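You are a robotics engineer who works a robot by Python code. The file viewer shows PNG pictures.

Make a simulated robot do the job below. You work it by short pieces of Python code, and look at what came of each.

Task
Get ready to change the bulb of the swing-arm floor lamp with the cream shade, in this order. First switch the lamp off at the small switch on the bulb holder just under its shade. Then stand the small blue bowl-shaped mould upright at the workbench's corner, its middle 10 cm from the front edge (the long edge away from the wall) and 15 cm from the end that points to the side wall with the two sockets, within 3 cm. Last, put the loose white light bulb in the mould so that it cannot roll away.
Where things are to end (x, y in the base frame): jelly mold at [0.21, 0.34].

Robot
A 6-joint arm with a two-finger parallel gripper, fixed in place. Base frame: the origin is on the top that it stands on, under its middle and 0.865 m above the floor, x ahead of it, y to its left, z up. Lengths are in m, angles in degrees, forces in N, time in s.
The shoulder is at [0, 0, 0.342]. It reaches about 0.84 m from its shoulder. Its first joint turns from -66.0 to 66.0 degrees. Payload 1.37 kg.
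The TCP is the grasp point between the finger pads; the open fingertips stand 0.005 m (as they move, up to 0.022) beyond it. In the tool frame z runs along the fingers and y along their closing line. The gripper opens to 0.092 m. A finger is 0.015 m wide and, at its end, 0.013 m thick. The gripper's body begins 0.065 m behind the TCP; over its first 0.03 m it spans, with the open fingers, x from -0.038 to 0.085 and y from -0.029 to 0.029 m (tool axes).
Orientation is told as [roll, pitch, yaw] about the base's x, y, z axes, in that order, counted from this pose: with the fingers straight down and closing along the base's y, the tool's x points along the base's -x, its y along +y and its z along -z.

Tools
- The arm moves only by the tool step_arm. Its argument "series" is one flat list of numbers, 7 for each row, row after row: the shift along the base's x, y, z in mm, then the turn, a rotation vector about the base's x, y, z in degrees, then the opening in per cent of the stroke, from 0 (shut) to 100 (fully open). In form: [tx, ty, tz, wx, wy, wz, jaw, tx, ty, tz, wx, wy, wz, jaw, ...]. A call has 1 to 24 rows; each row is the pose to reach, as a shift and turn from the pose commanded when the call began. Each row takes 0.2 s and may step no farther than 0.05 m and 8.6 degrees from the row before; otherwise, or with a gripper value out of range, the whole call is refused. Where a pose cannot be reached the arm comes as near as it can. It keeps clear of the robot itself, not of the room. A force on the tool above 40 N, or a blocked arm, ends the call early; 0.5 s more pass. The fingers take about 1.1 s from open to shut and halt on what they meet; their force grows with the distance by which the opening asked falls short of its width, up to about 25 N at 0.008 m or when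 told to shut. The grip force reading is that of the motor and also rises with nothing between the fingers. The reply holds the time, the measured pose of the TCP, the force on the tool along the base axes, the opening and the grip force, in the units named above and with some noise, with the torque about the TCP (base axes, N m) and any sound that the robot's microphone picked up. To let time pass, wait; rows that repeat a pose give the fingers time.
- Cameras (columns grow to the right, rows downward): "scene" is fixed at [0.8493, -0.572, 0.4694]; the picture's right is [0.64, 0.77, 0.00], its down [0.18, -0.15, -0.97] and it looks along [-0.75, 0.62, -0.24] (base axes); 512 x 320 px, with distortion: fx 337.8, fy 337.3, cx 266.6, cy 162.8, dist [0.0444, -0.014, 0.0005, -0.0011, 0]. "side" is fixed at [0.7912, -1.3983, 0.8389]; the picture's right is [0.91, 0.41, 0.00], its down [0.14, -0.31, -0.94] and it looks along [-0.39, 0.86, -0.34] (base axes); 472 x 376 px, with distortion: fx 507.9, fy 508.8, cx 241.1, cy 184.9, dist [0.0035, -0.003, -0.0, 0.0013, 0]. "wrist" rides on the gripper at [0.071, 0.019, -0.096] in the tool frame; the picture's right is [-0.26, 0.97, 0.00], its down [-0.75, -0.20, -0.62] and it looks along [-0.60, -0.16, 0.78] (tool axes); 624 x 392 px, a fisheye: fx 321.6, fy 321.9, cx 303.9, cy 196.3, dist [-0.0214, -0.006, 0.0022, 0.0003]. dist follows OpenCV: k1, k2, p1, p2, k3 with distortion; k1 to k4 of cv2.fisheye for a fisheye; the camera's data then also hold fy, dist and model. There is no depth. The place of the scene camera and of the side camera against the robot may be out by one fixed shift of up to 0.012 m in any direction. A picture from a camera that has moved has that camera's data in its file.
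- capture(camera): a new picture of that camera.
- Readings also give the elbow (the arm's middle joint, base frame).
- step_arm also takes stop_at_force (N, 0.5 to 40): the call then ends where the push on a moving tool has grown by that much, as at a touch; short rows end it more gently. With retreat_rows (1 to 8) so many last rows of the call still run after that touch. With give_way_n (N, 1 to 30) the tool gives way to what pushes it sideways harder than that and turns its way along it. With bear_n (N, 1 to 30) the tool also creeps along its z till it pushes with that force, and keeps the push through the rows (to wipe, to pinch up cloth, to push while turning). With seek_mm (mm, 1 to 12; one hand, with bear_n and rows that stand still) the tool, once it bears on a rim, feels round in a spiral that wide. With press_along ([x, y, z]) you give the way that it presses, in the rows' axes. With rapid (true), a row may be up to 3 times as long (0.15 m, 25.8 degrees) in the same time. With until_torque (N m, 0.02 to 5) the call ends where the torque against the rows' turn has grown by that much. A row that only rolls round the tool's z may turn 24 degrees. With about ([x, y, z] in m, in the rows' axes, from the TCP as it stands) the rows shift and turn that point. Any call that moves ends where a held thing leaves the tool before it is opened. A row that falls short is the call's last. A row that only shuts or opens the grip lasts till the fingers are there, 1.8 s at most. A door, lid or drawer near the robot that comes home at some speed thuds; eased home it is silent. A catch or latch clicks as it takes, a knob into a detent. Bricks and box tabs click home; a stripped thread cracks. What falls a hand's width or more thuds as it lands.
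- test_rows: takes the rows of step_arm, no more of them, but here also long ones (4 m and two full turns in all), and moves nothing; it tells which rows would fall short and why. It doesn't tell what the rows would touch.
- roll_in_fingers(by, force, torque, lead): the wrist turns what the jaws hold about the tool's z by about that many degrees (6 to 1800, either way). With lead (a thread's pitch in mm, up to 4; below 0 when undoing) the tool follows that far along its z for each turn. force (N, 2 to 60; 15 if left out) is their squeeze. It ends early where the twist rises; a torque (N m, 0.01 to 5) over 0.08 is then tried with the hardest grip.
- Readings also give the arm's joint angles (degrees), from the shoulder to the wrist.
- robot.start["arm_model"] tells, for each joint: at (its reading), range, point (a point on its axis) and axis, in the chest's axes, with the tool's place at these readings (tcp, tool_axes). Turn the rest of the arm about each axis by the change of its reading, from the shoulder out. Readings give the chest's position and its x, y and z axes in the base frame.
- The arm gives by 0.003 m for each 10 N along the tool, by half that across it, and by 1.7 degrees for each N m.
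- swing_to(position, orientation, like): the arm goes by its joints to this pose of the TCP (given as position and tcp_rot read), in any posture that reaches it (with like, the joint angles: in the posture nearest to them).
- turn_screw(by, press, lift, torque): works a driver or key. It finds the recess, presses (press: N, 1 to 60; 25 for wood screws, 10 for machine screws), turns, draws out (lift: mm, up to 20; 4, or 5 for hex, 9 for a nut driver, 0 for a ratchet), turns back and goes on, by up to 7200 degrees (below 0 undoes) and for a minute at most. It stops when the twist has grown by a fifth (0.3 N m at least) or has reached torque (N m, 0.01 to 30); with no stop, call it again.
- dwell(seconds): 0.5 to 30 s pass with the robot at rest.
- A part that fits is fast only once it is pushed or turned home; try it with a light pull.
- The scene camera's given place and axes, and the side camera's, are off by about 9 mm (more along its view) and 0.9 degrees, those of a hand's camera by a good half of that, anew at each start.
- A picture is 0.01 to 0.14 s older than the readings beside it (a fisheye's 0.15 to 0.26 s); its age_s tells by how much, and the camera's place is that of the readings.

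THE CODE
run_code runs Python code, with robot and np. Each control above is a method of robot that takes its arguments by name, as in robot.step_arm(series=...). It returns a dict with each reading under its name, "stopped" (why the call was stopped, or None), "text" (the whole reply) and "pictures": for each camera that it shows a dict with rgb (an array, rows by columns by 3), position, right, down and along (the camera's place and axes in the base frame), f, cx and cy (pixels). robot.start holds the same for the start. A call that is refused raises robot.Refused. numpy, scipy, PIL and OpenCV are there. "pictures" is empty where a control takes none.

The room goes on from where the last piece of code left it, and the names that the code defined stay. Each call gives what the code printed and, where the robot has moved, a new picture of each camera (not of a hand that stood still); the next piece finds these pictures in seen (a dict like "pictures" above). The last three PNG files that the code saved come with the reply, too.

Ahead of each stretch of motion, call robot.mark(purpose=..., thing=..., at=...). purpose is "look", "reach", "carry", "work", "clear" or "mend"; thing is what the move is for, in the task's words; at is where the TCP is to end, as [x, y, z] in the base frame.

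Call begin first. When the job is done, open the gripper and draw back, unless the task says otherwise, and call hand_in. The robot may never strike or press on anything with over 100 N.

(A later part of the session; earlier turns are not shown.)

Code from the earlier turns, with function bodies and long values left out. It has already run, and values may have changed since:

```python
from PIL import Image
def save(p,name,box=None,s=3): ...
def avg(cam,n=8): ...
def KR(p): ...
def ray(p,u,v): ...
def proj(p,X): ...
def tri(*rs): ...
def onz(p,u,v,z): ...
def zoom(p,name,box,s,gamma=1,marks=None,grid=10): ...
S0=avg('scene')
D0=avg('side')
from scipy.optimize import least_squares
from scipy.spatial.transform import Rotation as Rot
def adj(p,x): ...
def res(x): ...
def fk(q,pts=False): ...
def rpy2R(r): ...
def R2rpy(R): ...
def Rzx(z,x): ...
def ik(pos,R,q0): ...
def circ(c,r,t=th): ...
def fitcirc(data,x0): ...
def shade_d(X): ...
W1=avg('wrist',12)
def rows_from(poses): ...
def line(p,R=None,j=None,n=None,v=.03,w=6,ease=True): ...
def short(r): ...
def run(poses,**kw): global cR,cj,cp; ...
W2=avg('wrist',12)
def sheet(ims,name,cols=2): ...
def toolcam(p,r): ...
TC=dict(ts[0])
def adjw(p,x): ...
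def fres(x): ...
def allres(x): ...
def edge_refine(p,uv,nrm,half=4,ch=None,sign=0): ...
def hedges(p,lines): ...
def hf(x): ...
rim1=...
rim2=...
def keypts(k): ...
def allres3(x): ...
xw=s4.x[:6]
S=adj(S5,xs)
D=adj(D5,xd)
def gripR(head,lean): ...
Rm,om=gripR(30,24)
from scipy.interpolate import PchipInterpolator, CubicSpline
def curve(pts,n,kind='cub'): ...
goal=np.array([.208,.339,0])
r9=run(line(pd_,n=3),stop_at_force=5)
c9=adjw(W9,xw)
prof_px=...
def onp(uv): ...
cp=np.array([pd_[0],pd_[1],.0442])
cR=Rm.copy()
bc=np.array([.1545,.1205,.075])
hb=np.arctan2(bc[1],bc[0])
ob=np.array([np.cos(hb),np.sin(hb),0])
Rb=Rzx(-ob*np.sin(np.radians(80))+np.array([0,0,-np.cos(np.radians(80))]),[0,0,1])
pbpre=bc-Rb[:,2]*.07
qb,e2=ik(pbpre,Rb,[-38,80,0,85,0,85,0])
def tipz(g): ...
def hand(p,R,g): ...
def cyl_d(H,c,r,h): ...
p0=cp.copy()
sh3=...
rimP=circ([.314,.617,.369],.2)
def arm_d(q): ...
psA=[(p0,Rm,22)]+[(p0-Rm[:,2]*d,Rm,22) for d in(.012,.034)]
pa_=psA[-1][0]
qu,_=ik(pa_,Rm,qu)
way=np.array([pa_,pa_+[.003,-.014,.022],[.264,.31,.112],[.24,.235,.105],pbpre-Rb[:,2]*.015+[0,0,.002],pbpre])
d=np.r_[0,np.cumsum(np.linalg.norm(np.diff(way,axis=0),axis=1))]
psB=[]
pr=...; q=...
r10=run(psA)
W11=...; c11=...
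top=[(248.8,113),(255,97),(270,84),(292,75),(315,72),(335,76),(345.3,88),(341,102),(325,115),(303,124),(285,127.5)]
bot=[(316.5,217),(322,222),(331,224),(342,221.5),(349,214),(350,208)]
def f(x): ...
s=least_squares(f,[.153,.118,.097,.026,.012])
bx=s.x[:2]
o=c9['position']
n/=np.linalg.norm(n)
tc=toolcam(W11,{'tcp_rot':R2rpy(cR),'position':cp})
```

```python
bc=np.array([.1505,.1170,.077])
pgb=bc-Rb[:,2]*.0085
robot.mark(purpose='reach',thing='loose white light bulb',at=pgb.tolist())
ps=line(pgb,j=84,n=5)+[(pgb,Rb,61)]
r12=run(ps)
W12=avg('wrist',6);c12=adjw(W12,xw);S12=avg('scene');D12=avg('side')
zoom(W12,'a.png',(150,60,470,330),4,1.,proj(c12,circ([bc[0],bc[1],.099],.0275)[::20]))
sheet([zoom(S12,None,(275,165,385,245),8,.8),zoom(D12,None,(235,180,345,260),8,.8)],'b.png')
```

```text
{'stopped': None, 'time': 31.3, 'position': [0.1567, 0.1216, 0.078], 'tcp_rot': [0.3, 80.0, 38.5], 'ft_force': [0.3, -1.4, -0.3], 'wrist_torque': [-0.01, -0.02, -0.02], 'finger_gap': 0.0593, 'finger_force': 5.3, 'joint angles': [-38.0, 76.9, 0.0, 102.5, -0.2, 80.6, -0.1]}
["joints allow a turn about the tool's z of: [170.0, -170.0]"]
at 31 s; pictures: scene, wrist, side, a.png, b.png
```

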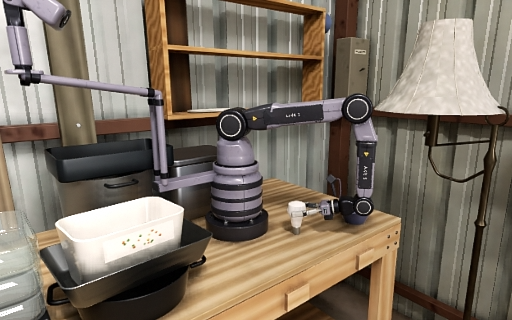

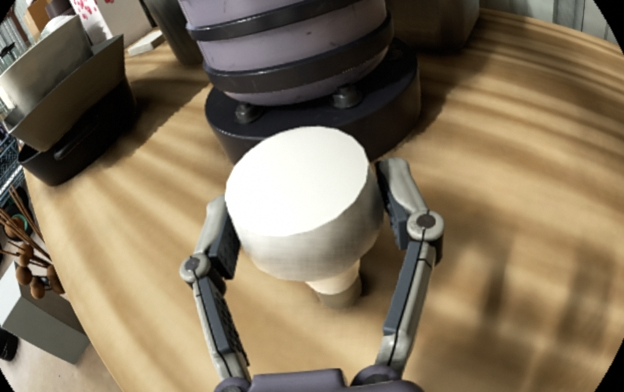

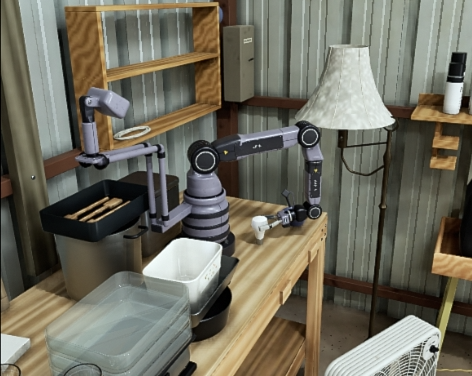

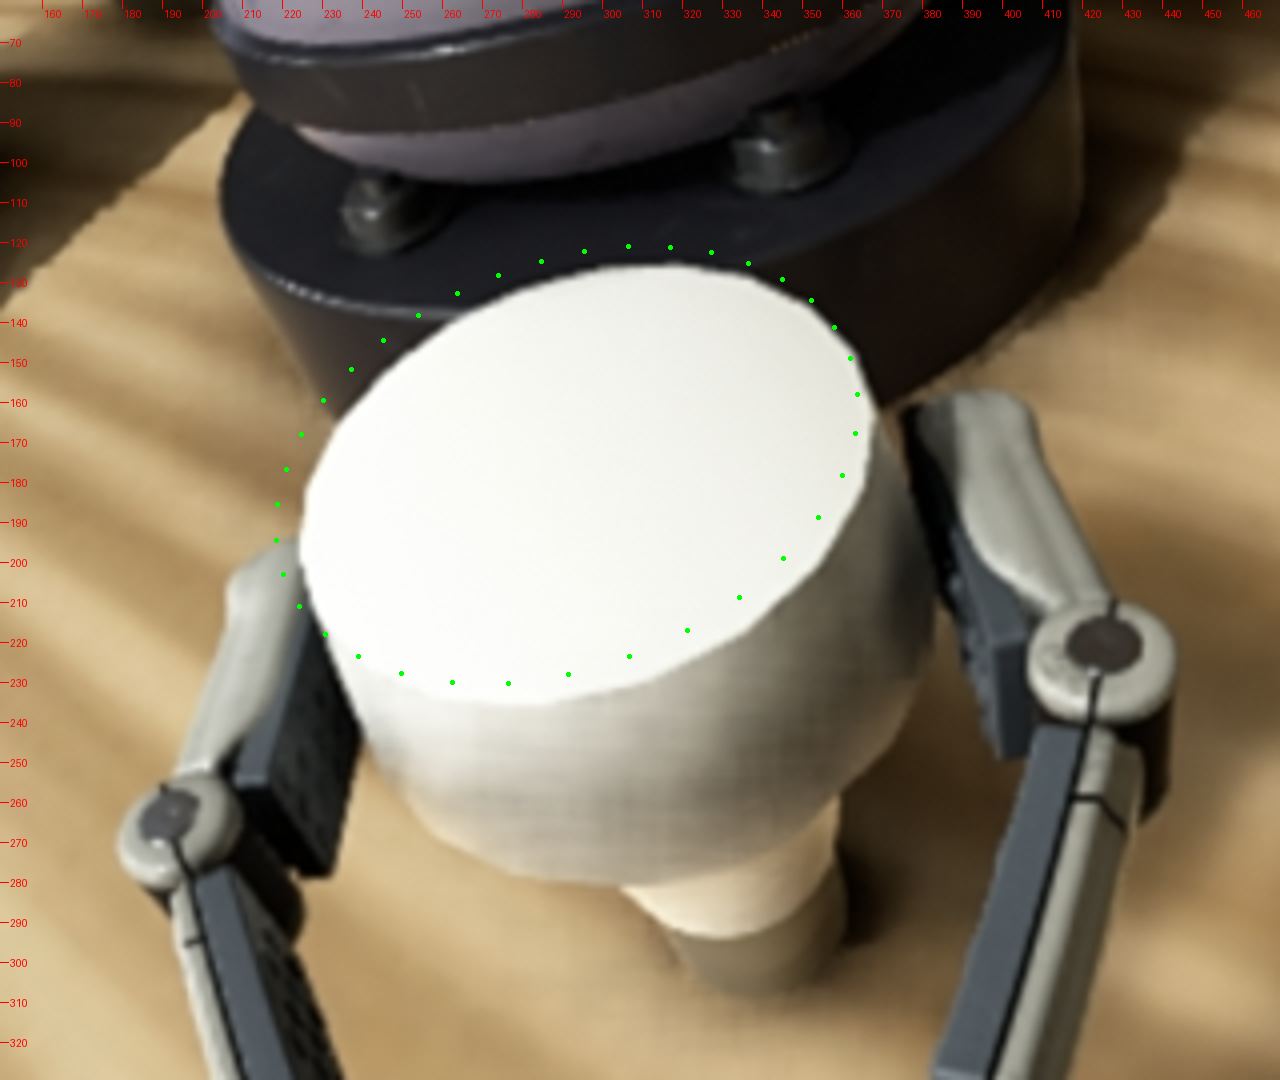

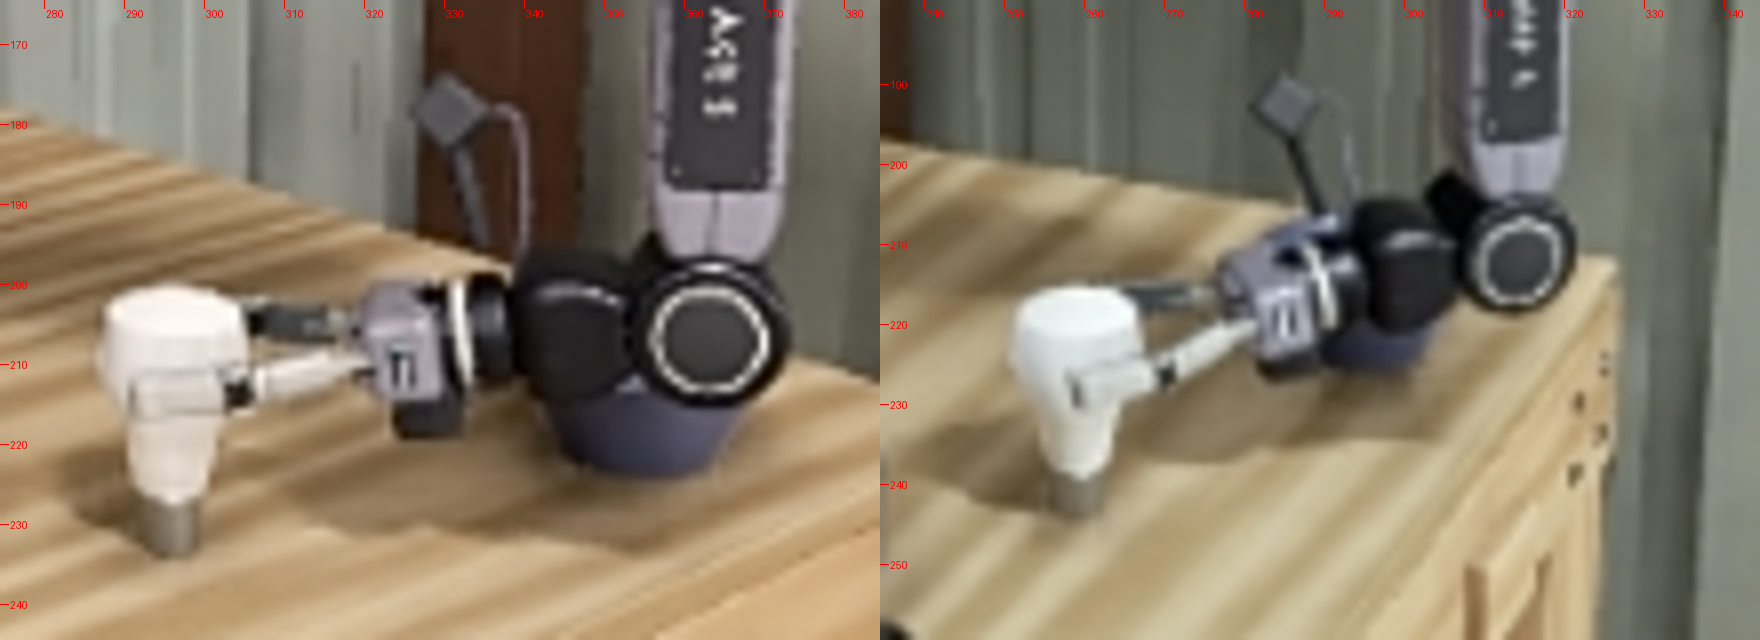

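```python
top12=[(224,198),(226,182),(233,166),(246,151),(262,139),(281,130.5),(300,126),(319,125),(337,128),(352,136),(363,148),(368,163),(365.5,182),(354,201),(336,218),(311,230),(284,235.3)]
bot12=[(322,302),(329,307),(339,308.5),(351,304),(359,296),(361,288)]
def f(x):
    return 1000*np.array([np.hypot(*(onz(c12,*uv,x[2])[:2]-x[:2]))-x[3] for uv in top12]+[np.hypot(*(onz(c12,*uv,0)[:2]-x[:2]))-x[4] for uv in bot12])
s=least_squares(f,[.153,.118,.097,.026,.012]);print(s.x,np.round(s.fun,1))
def f2(x):
    return 1000*np.array([np.hypot(*(onz(c12,*uv,x[2])[:2]-x[:2]))-x[3] for uv in top12]+[np.hypot(*(onz(c11,*uv,x[2])[:2]-x[:2]))-x[3] for uv in top])
s_=least_squares(f2,[.153,.118,.097,.026]);print(s_.x,np.round(s_.fun,1))
print(toolcam(W12,{'tcp_rot':R2rpy(cR),'position':cp})['position'])
Gt=Rb.T@(np.array([s.x[0],s.x[1],.075])-pgb);At=Rb.T@np.array([0,0,-1.]);print(Gt,At)
prof=[(.0122,0),(.0122,.023),(.0178,.049),(.0305,.075),(.0265,.099),(0.001,.109)]
def bulbpts(p,R):
    e1=np.array([0,1.,0]);e2=np.cross(At,e1);zs=np.linspace(0,.109,45);zs=np.r_[zs,[z for r,z in prof]];rs=np.interp(zs,[z for r,z in prof],[r for r,z in prof]);a=np.linspace(0,2*np.pi,32,endpoint=False)
    L=np.concatenate([Gt+At*(.075-z)+r*(np.outer(np.cos(a),e1)+np.outer(np.sin(a),e2)) for r,z in zip(rs,zs)]);return p+L@R.T
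hm=np.arctan2(.34,.209);og=np.array([np.cos(hm),np.sin(hm),0])
def relR(t): return Rzx(og*np.sin(np.radians(t))+np.array([0,0,-np.cos(np.radians(t))]),-og)
Rp=relR(32);print(Rp@At)
pl=pgb+np.array([.012*ob[0],.012*ob[1],.05])
ppl=np.array([.209,.34,.105])-Rp@Gt
ql,_=ik(pl,Rb,r12['joint angles']);qp,e=ik(ppl,Rp,[-58,45,0,125,0,-30,0]);print(ql,qp,e,ik(ppl-[0,0,.07],Rp,qp))
for t_ in np.linspace(0,1,11):
    q=ql+(qp-ql)*t_;p,R=fk(q);H=hand(p,R,.06);B=bulbpts(p,R);print(round(t_,1),p,round(B[:,2].min(),3),round(cyl_d(B,goal,.056,.045),3),round(cyl_d(H,goal,.056,.045),3),round(H[:,2].min(),3),round(arm_d(q),3),round(np.hypot(*H[:,:2].T).min(),3))
```

```text
[0.1512 0.1196 0.0984 0.0271 0.0132] [-0.3 -0.4  0.   0.2  0.5  0.3  0.  -0.  -0.  -0.4 -0.4 -0.3 -0.   0.1  0.4  0.3  0.1 -0.2 -0.1 -0.  -0.2  0.3  0.2]
[0.1557 0.1237 0.1037 0.0256] [-1.5 -1.6 -1.1 -0.7 -0.2 -0.   0.   0.2  0.4  0.2  0.2  0.3  0.4  0.2  0.3 -0.1 -0.6  1.   1.2  1.9  1.1 -0.4 -1.6 -1.4 -0.3  0.4  0.7  0.8]
[ 0.0725  0.0199 -0.0971]
[-0.0023  0.0016  0.0067] [-0.9848  0.      0.1736]
[0.4855 0.7899 0.3746]
[-37.9021  69.2789   0.     105.4948  -0.0509  85.2307  -0.0035] [-58.0872  48.33     0.     137.3098  -0.28   -37.6353  -0.0629] 0.0 (array([-58.0872,  61.7543,   0.    , 132.4448,  -0.237 , -46.1945,  -0.121 ]), 0.0)
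0.0 [0.1666 0.1295 0.1285] 0.05 0.149 0.079 0.1 0.182 0.196
0.1 [0.1628 0.136  0.1036] 0.023 0.132 0.072 0.09 0.175 0.197
0.2 [0.1635 0.1466 0.0813] 0.002 0.11 0.065 0.066 0.169 0.204
0.3 [0.1678 0.1615 0.063 ] -0.013 0.083 0.052 0.046 0.165 0.214
0.4 [0.1746 0.1804 0.0496] -0.019 0.054 0.041 0.032 0.164 0.21
0.5 [0.1828 0.2028 0.0422] -0.017 0.024 0.041 0.025 0.164 0.211
0.6 [0.1913 0.228  0.0414] -0.006 0.0 0.033 0.024 0.166 0.218
0.7 [0.1989 0.2549 0.0478] 0.011 0.0 0.009 0.032 0.17 0.228
0.8 [0.2046 0.2825 0.0613] 0.025 0.0 0.0 0.044 0.176 0.231
0.9 [0.2077 0.3095 0.082 ] 0.046 0.001 0.019 0.064 0.184 0.236
1.0 [0.2075 0.3344 0.1094] 0.071 0.026 0.047 0.092 0.193 0.243
at 31 s; pictures: none, as the robot has not moved
```

```python
Gt=np.array([-.0023,0.,.0067])
g0=pgb+Rb@Gt;rg0=np.hypot(*g0[:2]);rg1=np.hypot(.209,.34)
psC=[(pgb,Rb,57)];n=21
for i in range(1,n+1):
    t=i/n
    sm=lambda a,b:(lambda u:.25*u+.75*(3*u*u-2*u**3))(np.clip((t-a)/(b-a),0,1))
    z=float(PchipInterpolator([0,.1,.3,.65,.85,1],[.075,.094,.118,.12,.107,.088])(t))
    rr=rg0+(rg1-rg0)*sm(.04,1);hh=hb+(hm-hb)*sm(.04,1);ti=np.radians(-80+112*sm(.05,.98))
    o_=np.array([np.cos(hh),np.sin(hh),0]);Z=np.array([0,0,1.])
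    R=Rzx(o_*np.sin(ti)-Z*np.cos(ti),-o_*np.cos(ti)-Z*np.sin(ti))
    psC.append((o_*rr+Z*z-R@Gt,R,57))
q=np.array(r12['joint angles']);pr=psC[0]
for p,R,j in psC:
    q,e=ik(p,R,q);H=hand(p,R,.06);B=bulbpts(p,R);print(p,round(np.degrees(Rot.from_matrix(R@pr[1].T).magnitude()),1),round(B[:,2].min(),3),round(cyl_d(B,goal,.056,.045),3),round(cyl_d(H,goal,.056,.045),3),np.round(q,1));pr=(p,R)
print(robot.test_rows(series=rows_from(psC+[(psC[-1][0]-[0,0,.05],psC[-1][1],57)]))['text'])
```

```text
[0.1571 0.1221 0.0785] 0.0 0.0 0.144 0.049 [-37.9  76.9   0.  102.4  -0.1  80.7   0. ]
[0.1572 0.1228 0.0882] 0.0 0.01 0.146 0.053 [-38.   75.3   0.  103.6  -0.   81.1   0. ]
[0.1594 0.1263 0.0969] 2.0 0.018 0.145 0.058 [-38.4  73.    0.  104.8  -0.   80.3   0. ]
[0.1626 0.1316 0.1047] 3.3 0.025 0.143 0.066 [-39.   70.2   0.  106.1  -0.   78.6   0. ]
[0.1665 0.1386 0.1125] 4.3 0.032 0.131 0.076 [-39.8  66.9   0.  107.5  -0.   76.2   0. ]
[0.1711 0.1471 0.119 ] 5.3 0.039 0.117 0.083 [-40.7  63.4   0.  108.9  -0.   73.1   0. ]
[0.1759 0.1571 0.123 ] 6.1 0.043 0.101 0.087 [-41.8  60.    0.  110.3  -0.   69.1   0. ]
[0.1808 0.1683 0.1243] 6.7 0.046 0.083 0.092 [-42.9  56.9   0.  111.9  -0.   64.    0. ]
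[0.1857 0.1806 0.1252] 7.2 0.05 0.066 0.099 [-44.2  53.7   0.  113.8  -0.   58.2   0. ]
[0.1902 0.1938 0.1259] 7.6 0.055 0.05 0.097 [-45.5  50.6   0.  116.   -0.   51.6   0. ]
[0.1943 0.2077 0.1265] 7.9 0.062 0.038 0.086 [-46.9  47.8   0.  118.4  -0.   44.2   0. ]
[0.1979 0.2221 0.1268] 8.0 0.069 0.031 0.076 [-48.3  45.2   0.  121.2  -0.   36.2   0. ]
[0.2009 0.2368 0.127 ] 8.0 0.077 0.033 0.069 [-49.7  43.1   0.  124.   -0.   27.6   0. ]
[0.2033 0.2515 0.1269] 7.8 0.086 0.041 0.066 [-51.   41.6   0.  126.9  -0.   18.5   0. ]
[0.205  0.266  0.1265] 7.5 0.09 0.048 0.066 [-52.4  40.8   0.  129.6  -0.    9.3   0. ]
[0.2062 0.2799 0.1244] 7.1 0.088 0.043 0.063 [-53.6  40.9   0.  132.    0.9  -0.3  -0.9]
[0.2068 0.293  0.1207] 6.5 0.084 0.039 0.058 [-54.8  41.9   0.  134.    0.   -9.7  -0. ]
[0.207  0.305  0.1162] 5.8 0.081 0.036 0.054 [-55.8  43.6   0.  135.5   0.  -18.6  -0. ]
[0.2069 0.3155 0.1115] 4.9 0.075 0.03 0.049 [-56.7  45.6   0.  136.5   0.  -26.4  -0. ]
[0.2067 0.3243 0.1061] 4.0 0.069 0.024 0.043 [-57.5  47.7   0.  137.    0.  -32.9  -0. ]
[0.2063 0.331  0.0996] 2.8 0.062 0.017 0.037 [-58.   49.9   0.  137.    0.  -37.9  -0. ]
[0.2061 0.3353 0.0925] 1.1 0.054 0.009 0.03 [-58.4  51.7   0.  136.4   0.  -40.1  -0. ]
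every row is in reach
at 31 s; pictures: scene, wrist, side
```

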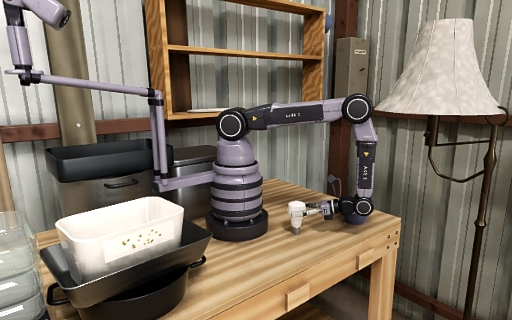

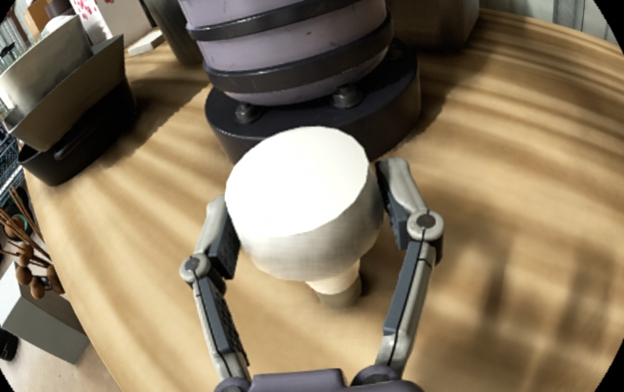

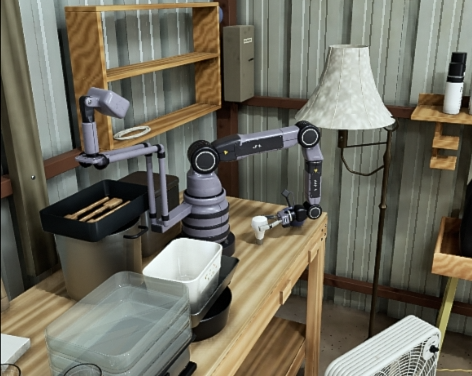

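```python
psC=[(pgb,Rb,57)];n=23
for i in range(1,n+1):
    t=i/n
    sm=lambda a,b:(lambda u:.25*u+.75*(3*u*u-2*u**3))(np.clip((t-a)/(b-a),0,1))
    z=float(PchipInterpolator([0,.1,.3,.65,.85,1],[.075,.094,.118,.12,.107,.088])(t))
    rr=rg0+(rg1-rg0)*sm(.04,1);hh=hb+(hm-hb)*sm(.04,1);ti=np.radians(-80+112*sm(.05,.98))
    o_=np.array([np.cos(hh),np.sin(hh),0]);Z=np.array([0,0,1.])
    R=Rzx(o_*np.sin(ti)-Z*np.cos(ti),-o_*np.cos(ti)-Z*np.sin(ti))
    psC.append((o_*rr+Z*z-R@Gt,R,57))
print(robot.test_rows(series=rows_from(psC))['text'])
robot.mark(purpose='carry',thing='loose white light bulb',at=[.205,.333,.043])
r13=run(psC)
W13=avg('wrist',6);c13=adjw(W13,xw);S13=avg('scene');D13=avg('side')
rimc=circ([.209,.34,.0442],.0551)[::15]
zoom(W13,'a.png',(130,0,490,330),4,.8,proj(c13,rimc))
sheet([zoom(S13,None,(305,165,405,245),8,.8,proj(S,rimc)),zoom(D13,None,(245,165,345,245),8,.8,proj(D,rimc))],'b.png')
```

```text
every row is in reach
{'stopped': None, 'time': 36.8, 'position': [0.2068, 0.3358, 0.0928], 'tcp_rot': [0.0, -32.1, 58.5], 'ft_force': [-0.3, 0.2, -0.5], 'wrist_torque': [-0.02, -0.01, -0.01], 'finger_gap': 0.0593, 'finger_force': 16.2, 'joint angles': [-58.5, 51.7, 0.0, 136.4, 0.1, -40.2, -0.2]}
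["joints allow a turn about the tool's z of: [170.0, -170.0]"]
at 37 s; pictures: scene, wrist, side, a.png, b.png
```

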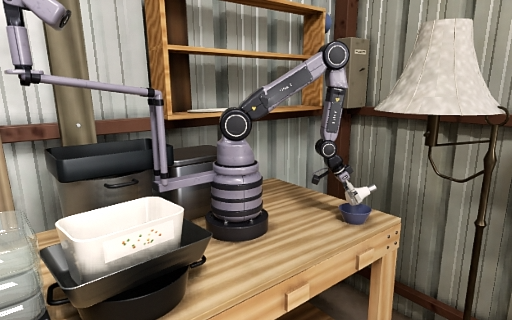

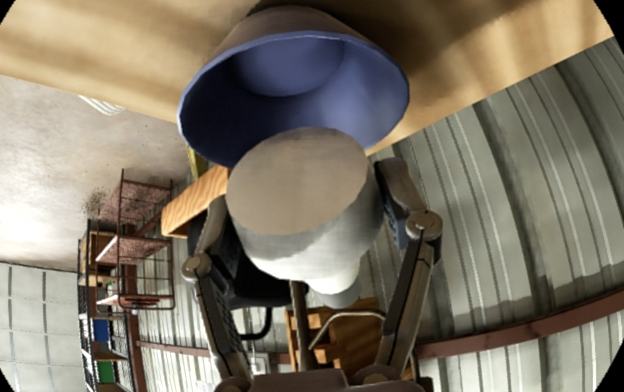

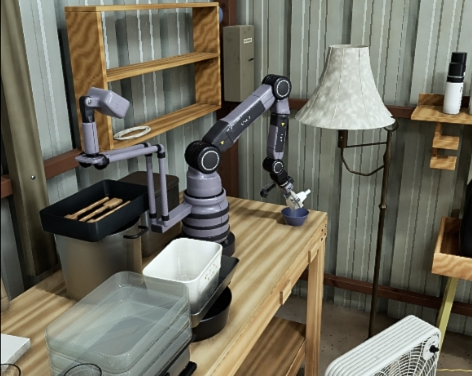

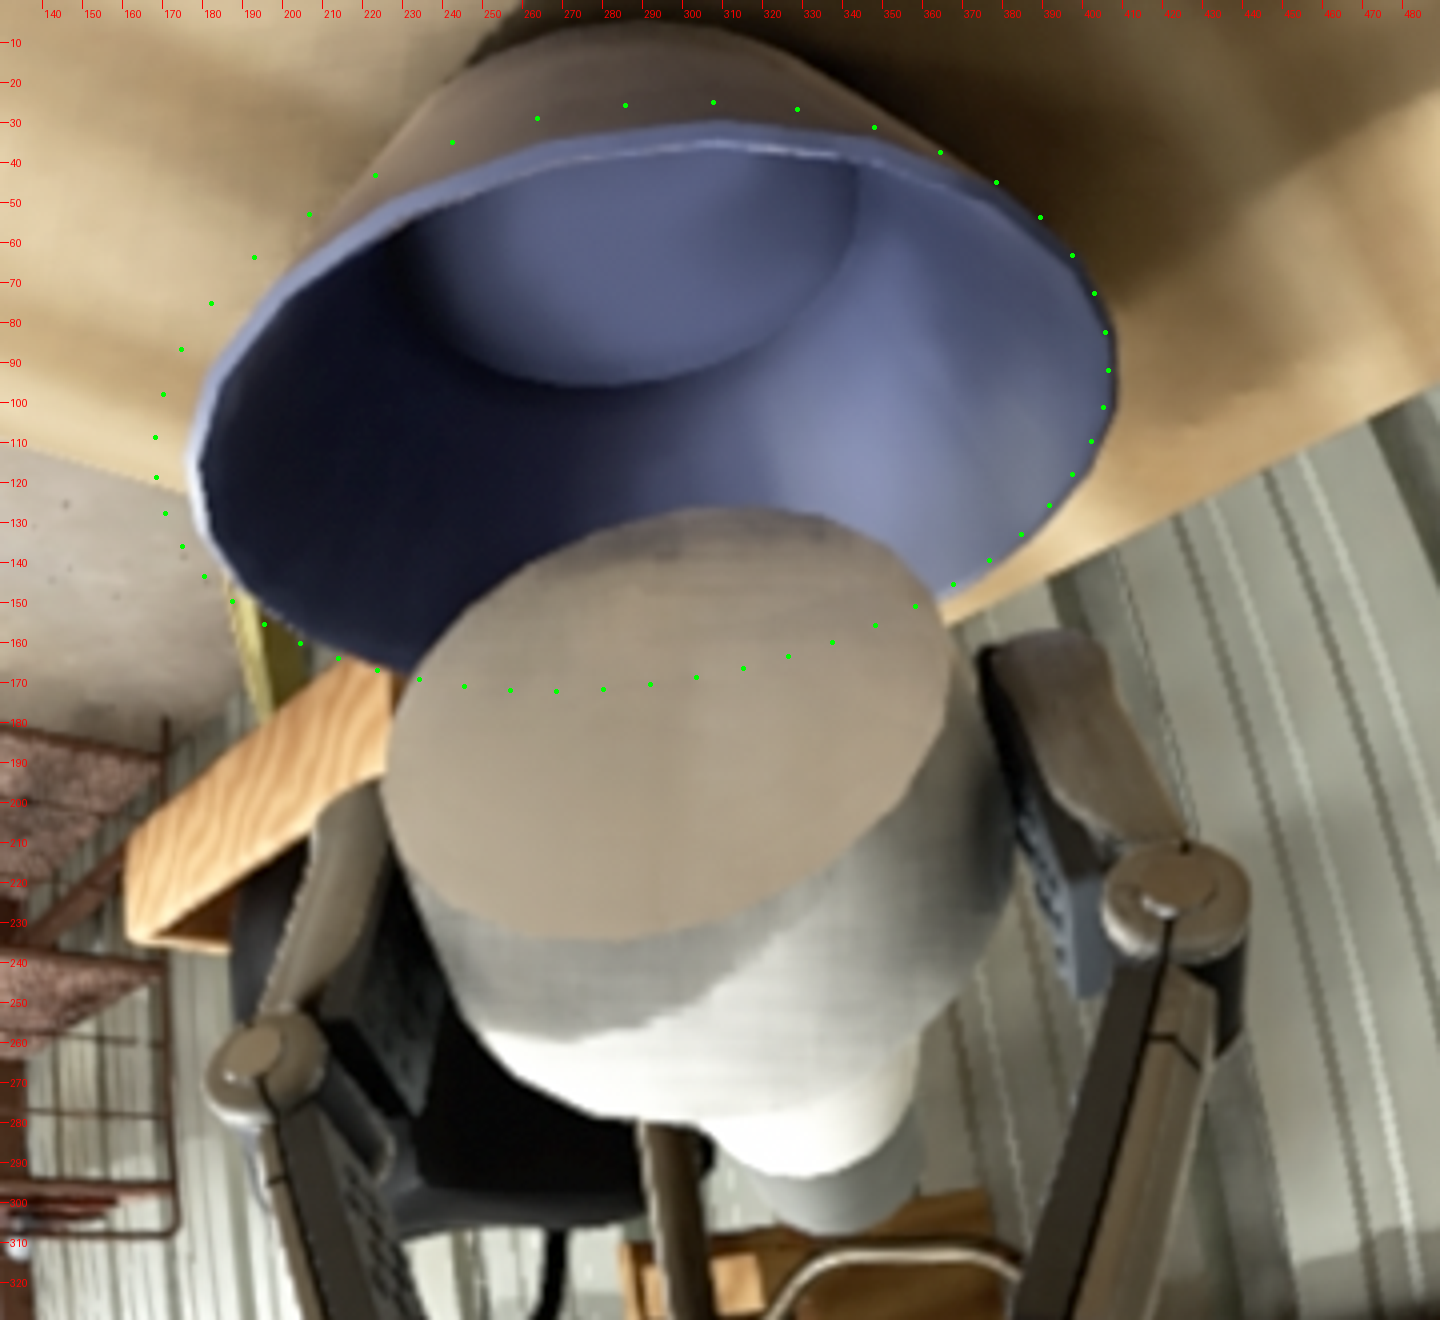

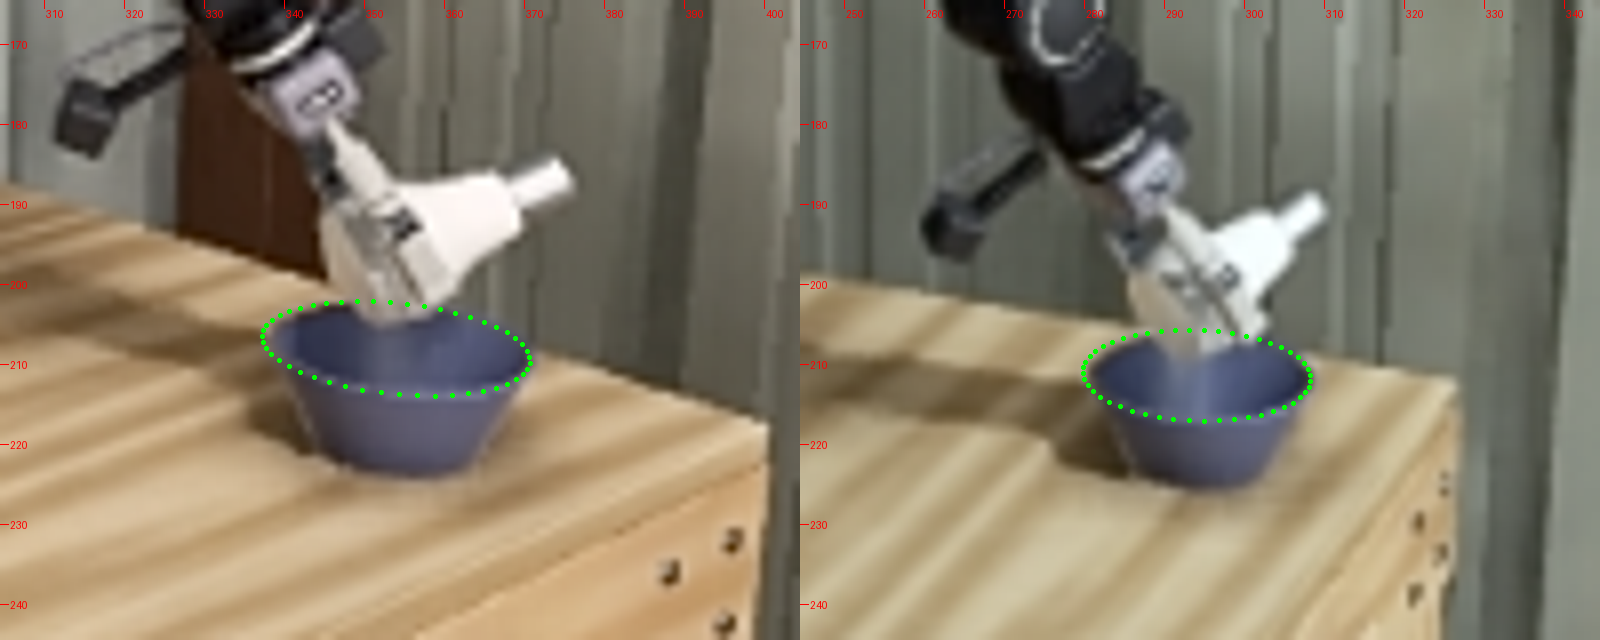

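```python
def camat(p,R,img):
    q=dict(img);q['position']=p+R@TC['position']
    for k in['right','down','along']:q[k]=R@TC[k]
    return adjw(q,xw)
rim13=[(176,114),(181,92),(197,69),(227,49),(267,34),(310,29.5),(350,35),(380,48),(399,64),(408,82),(409,100),(402,118),(390,132),(372,145),(232,169),(210,161),(191,149),(180,133)]
ms=[]
for c in(c13,camat(cp,cR,W13)):
    s=least_squares(lambda x:[1000*(np.hypot(*(onz(c,*uv,x[2])[:2]-x[:2]))-.0553) for uv in rim13],[.209,.34,.044]);print(s.x,np.round(s.fun,1));ms.append(s.x)
    s=least_squares(lambda x:[1000*(np.hypot(*(onz(c,*uv,.0442)[:2]-x[:2]))-x[2]) for uv in rim13],[.209,.34,.055]);print(s.x)
print('front',[onz(c13,*uv,0) for uv in[(2,75),(90,99),(175,122)]],'end',[onz(c13,*uv,0) for uv in[(370,154),(488,97),(610,37)]])
def inner_clear(Pts,c):
    r=np.hypot(*(Pts[:,:2]-c[:2]).T);z=Pts[:,2];Q=np.c_[r,z]
    def sd(a,b):
        a=np.array(a);b=np.array(b);t=np.clip((Q-a)@(b-a)/((b-a)@(b-a)),0,1);return np.linalg.norm(Q-a-t[:,None]*(b-a),axis=1)
    d=np.minimum.reduce([sd([0,.003],[.0315,.003]),sd([.0315,.003],[.0528,.0442]),sd([.0528,.0442],[.0553,.0442])])
    ins=(r<.0553)&(z<np.interp(r,[0,.0315,.0528,.0553],[.003,.003,.0442,.0442]));d=np.where(ins,-d,d);i=d.argmin();return round(d[i]*1000,1),np.round(Q[i],3)
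mcen=np.mean(ms,0)
for dx in(-.007,-.003,0):
  for z in(.042,.039,.036):
    p=np.r_[mcen[:2],z]+og*dx-cR@Gt;print(dx,z,inner_clear(bulbpts(p,cR),mcen),inner_clear(hand(p,cR,.0593),mcen)[0],inner_clear(hand(p,cR,.066),mcen)[0],round(hand(p,cR,.06)[24:,2].min(),3))
```

```text
[0.2095 0.3439 0.0433] [-0.4 -0.   0.5 -0.   0.1 -0.1 -0.1 -0.2  0.   0.   0.2  0.4  0.1 -0.8  0.5 -0.   0.1 -0.4]
[0.2086 0.3428 0.0547]
[0.2106 0.3423 0.042 ] [-0.3  0.   0.5 -0.1 -0.  -0.2 -0.2 -0.2  0.1  0.1  0.3  0.4  0.1 -0.9  0.4 -0.1  0.2 -0.3]
[0.2085 0.3399 0.0539]
front [array([0.2971, 0.1939, 0.    ]), array([0.2975, 0.2592, 0.    ]), array([0.2953, 0.3212, 0.    ])] end [array([0.2482, 0.4862, 0.    ]), array([0.1291, 0.4879, 0.    ]), array([-0.001 ,  0.4859,  0.    ])]
-0.007 0.042 (np.float64(5.4), array([0.019, 0.008])) 0.9 -1.5 0.049
-0.007 0.039 (np.float64(2.4), array([0.019, 0.005])) -0.5 -2.9 0.046
-0.007 0.036 (np.float64(-0.6), array([0.019, 0.002])) -1.9 -4.3 0.043
-0.003 0.042 (np.float64(5.4), array([0.015, 0.008])) 1.5 -0.8 0.049
-0.003 0.039 (np.float64(2.4), array([0.015, 0.005])) 0.2 -2.2 0.046
-0.003 0.036 (np.float64(-0.6), array([0.015, 0.002])) -1.2 -3.6 0.043
0 0.042 (np.float64(5.0), array([0.049, 0.048])) 1.8 -0.5 0.049
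0 0.039 (np.float64(2.4), array([0.012, 0.005])) 0.5 -1.9 0.046
0 0.036 (np.float64(-0.6), array([0.012, 0.002])) -0.9 -3.3 0.043
at 37 s; pictures: none, as the robot has not moved
```

```python
pf=np.r_[mcen[:2],.0405]+og*-.003-cR@Gt
robot.mark(purpose='carry',thing='loose white light bulb',at=pf.tolist())
ps=line(pf,n=6);ps=[(np.r_[cp[:2]+(pf[:2]-cp[:2])*min(1,(i+1)/3),p[2]],R,j) for i,(p,R,j) in enumerate(ps)]
Rp=cR.copy()
r14=run(ps,stop_at_force=4)
W14=avg('wrist',4);S14=avg('scene');D14=avg('side')
zoom(W14,'a.png',(100,30,520,360),3,.7)
sheet([zoom(S14,None,(305,165,405,245),8,.8),zoom(D14,None,(245,165,345,245),8,.8)],'b.png')
```

```text
{'stopped': None, 'time': 39.1, 'position': [0.2046, 0.3354, 0.0449], 'tcp_rot': [0.0, -32.1, 58.5], 'ft_force': [-0.9, -0.3, -0.4], 'wrist_torque': [-0.02, 0.02, -0.01], 'finger_gap': 0.0593, 'finger_force': 15.8, 'joint angles': [-58.6, 60.8, 0.0, 133.0, 0.2, -45.9, -0.1]}
["joints allow a turn about the tool's z of: [170.0, -170.0]"]
at 39 s; pictures: scene, wrist, side, a.png, b.png
```

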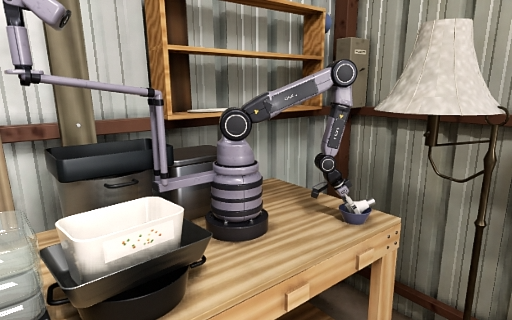

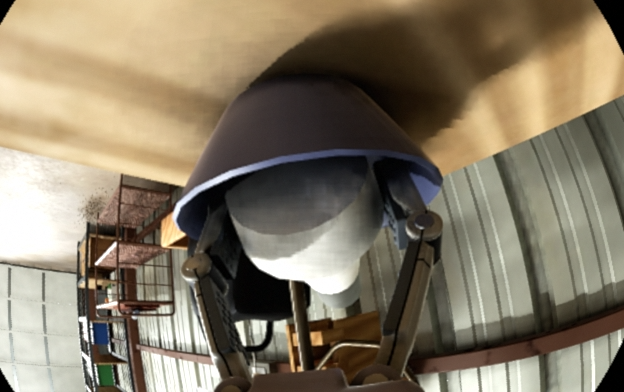

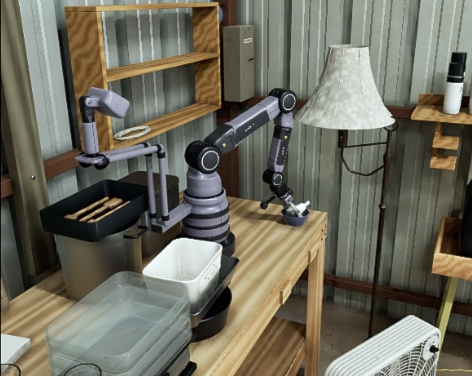

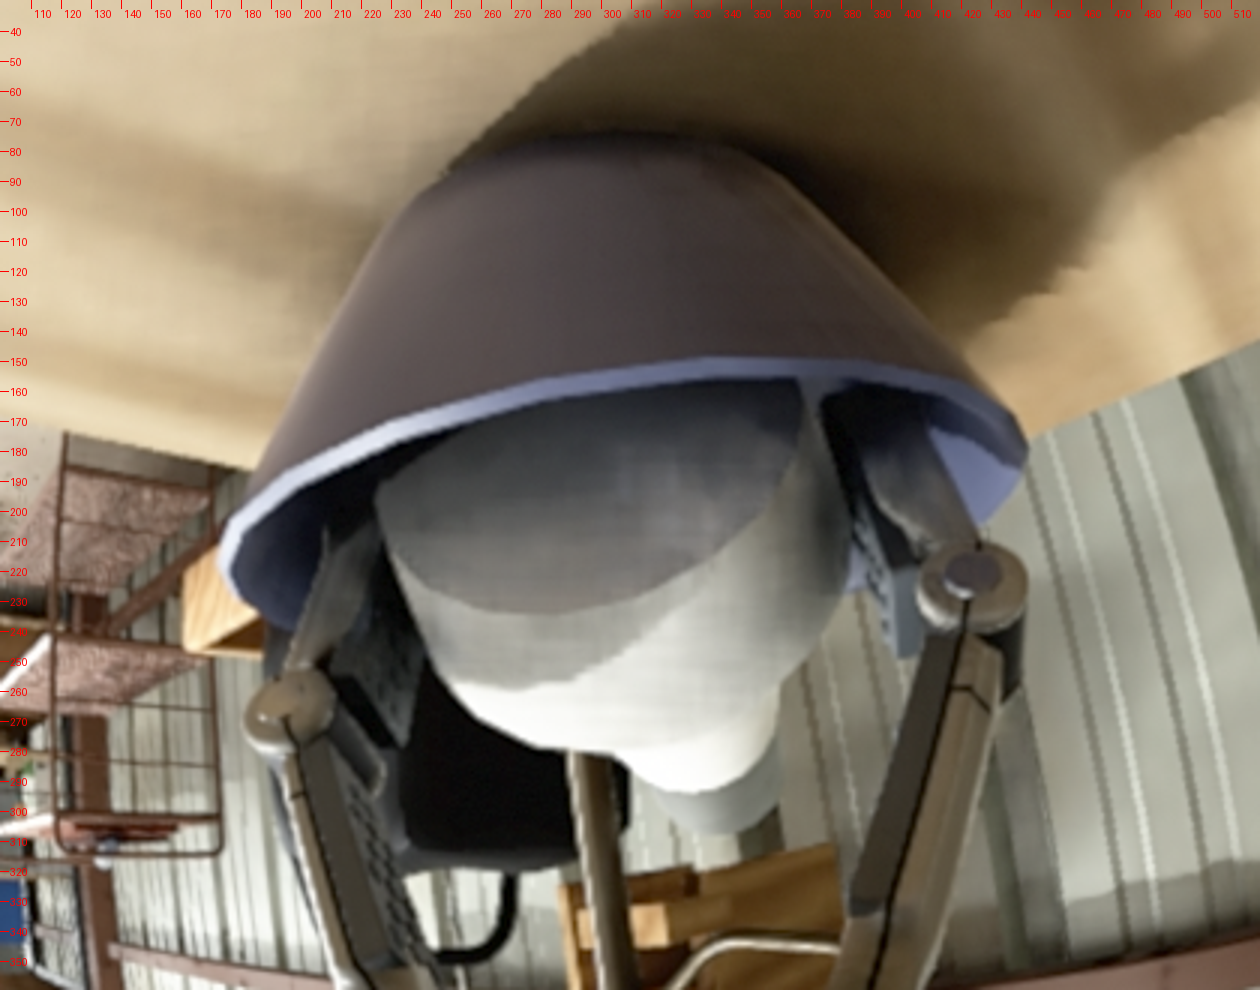

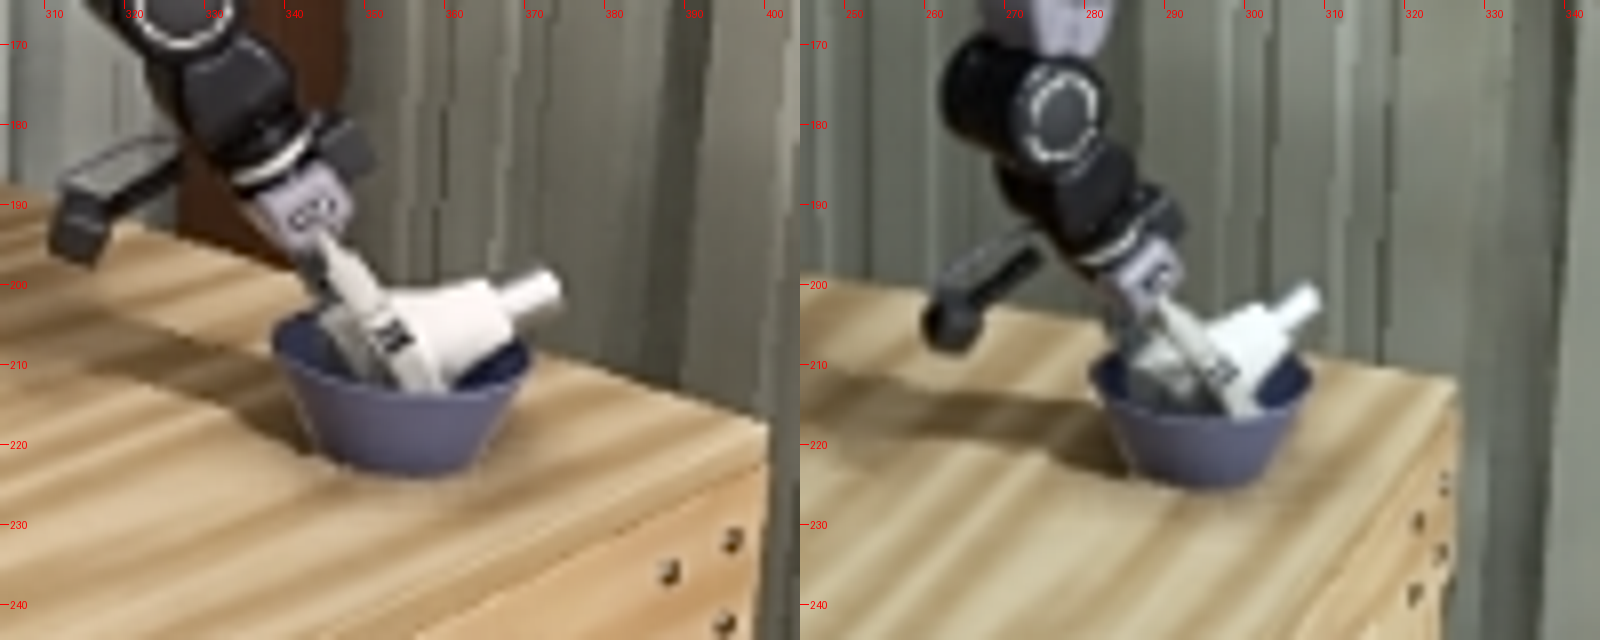

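```python
pe=pf+np.array([0,0,.115])-og*.02
robot.mark(purpose='clear',thing='loose white light bulb',at=pe.tolist())
r15=run([(pf,Rp,72)])
W15=avg('wrist',4);S15=avg('scene');D15=avg('side')
sheet([zoom(S15,None,(305,165,405,245),8,.8),zoom(D15,None,(245,165,345,245),8,.8)],'b.png')
print(ik(pe,Rp,r15['joint angles']))
```

```text
{'stopped': None, 'time': 39.7, 'position': [0.2045, 0.3354, 0.0457], 'tcp_rot': [0.0, -32.1, 58.5], 'ft_force': [1.2, 0.6, 0.6], 'wrist_torque': [0.01, 0.05, 0.01], 'finger_gap': 0.0655, 'finger_force': 0.1, 'joint angles': [-58.5, 60.7, 0.0, 133.0, 0.1, -45.8, -0.1]}
['mean force: [-0.07, -0.24, 0.03]', "joints allow a turn about the tool's z of: [170.0, -170.0]"]
(array([-58.563 ,  37.7493,   0.    , 142.8864,   0.1507, -32.6313,  -0.0077]), 0.0)
at 40 s; pictures: scene, wrist, side, b.png
```

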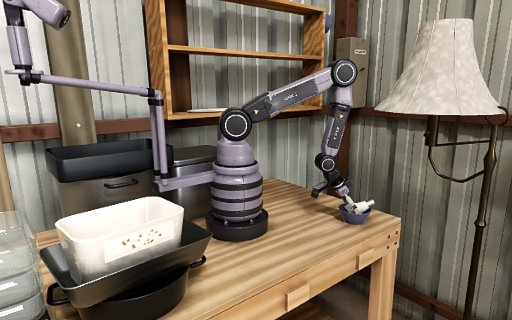

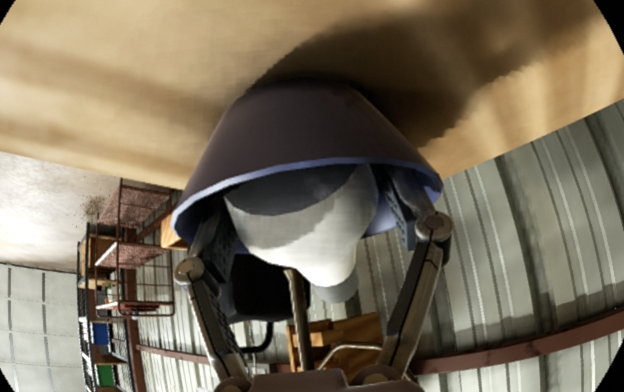

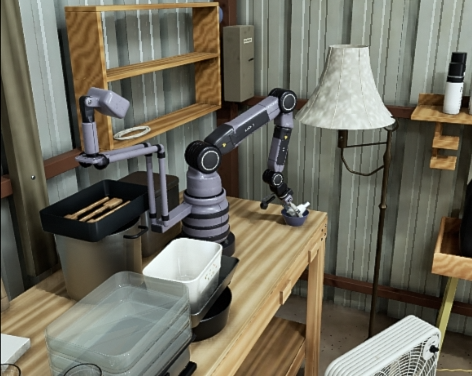

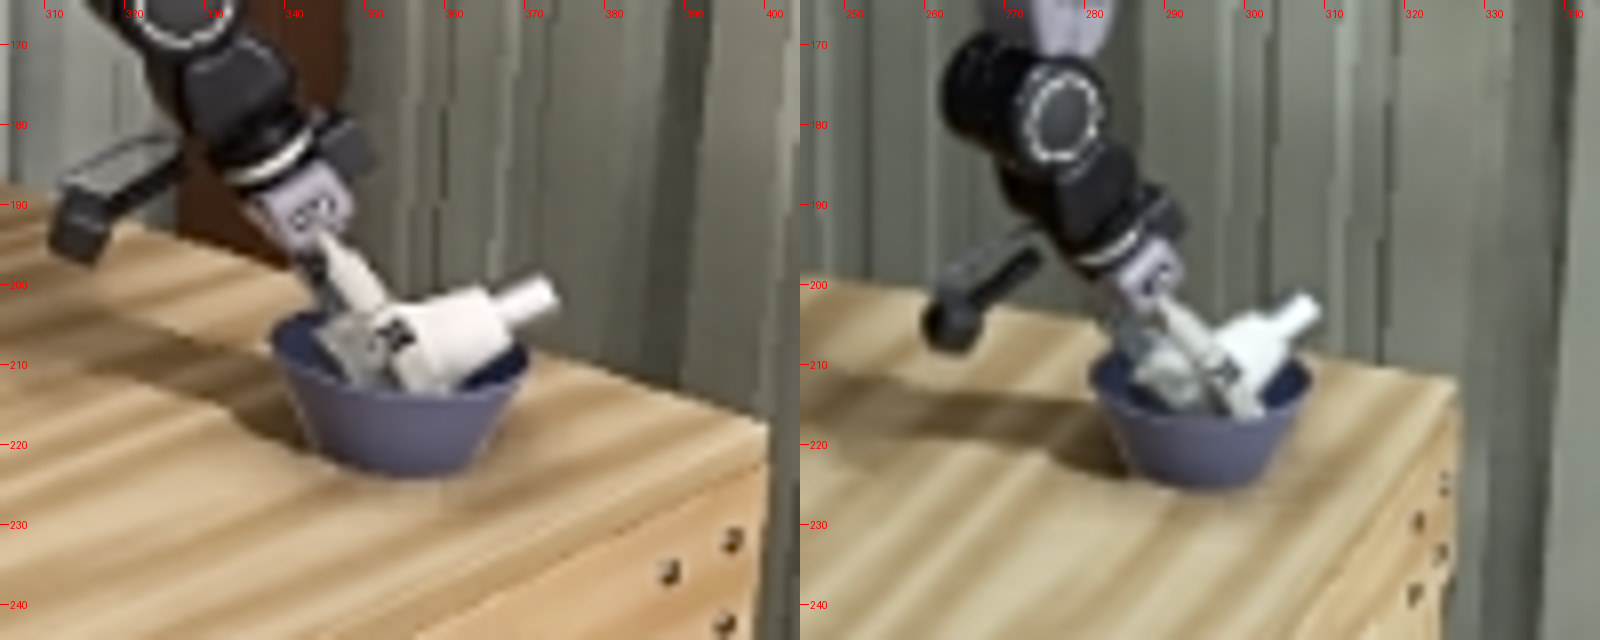

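```python
pe=pf+np.array([0,0,.135])-og*.01
robot.mark(purpose='clear',thing='loose white light bulb',at=pe.tolist())
ps=[(pf+(pe-pf)*a,Rp,j) for a,j in[(.05,72),(.13,77),(.26,84),(.45,95),(.67,100),(.87,100),(1,100)]]
r16=run(ps)
W16=avg('wrist',4);S16=avg('scene');D16=avg('side')
import time;time.sleep(2)
W17=avg('wrist',4)
print('change',np.abs(W17['rgb'].astype(float)-W16['rgb'])[:140,180:400].max())
rimc=circ([.21,.34,.0442],.0551)[::30]
sheet([zoom(S16,None,(305,165,405,245),8,.8,proj(S,rimc)),zoom(D16,None,(245,165,345,245),8,.8,proj(D,rimc))],'a.png')
df=lambda a,b:Image.fromarray(np.clip(np.abs(a['rgb'].astype(float)-b['rgb'])*3,0,255).astype(np.uint8)).resize((a['rgb'].shape[1]*2,a['rgb'].shape[0]*2))
sheet([df(S16,S0),df(D16,D0)],'b.png')
sheet([zoom(S0,None,(405,105,455,150),12,.6),zoom(S16,None,(405,105,455,150),12,.6)],'c.png')
```

```text
{'stopped': None, 'time': 41.5, 'position': [0.2009, 0.326, 0.181], 'tcp_rot': [0.0, -32.1, 58.5], 'ft_force': [0.2, 0.1, -0.5], 'wrist_torque': [0.0, 0.02, 0.02], 'finger_gap': 0.0917, 'finger_force': 0.1, 'joint angles': [-58.3, 33.8, 0.0, 141.2, -0.2, -27.1, -0.1]}
["joints allow a turn about the tool's z of: [170.0, -170.0]"]
change 6.0
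at 42 s; pictures: scene, wrist, side, a.png, c.png
```

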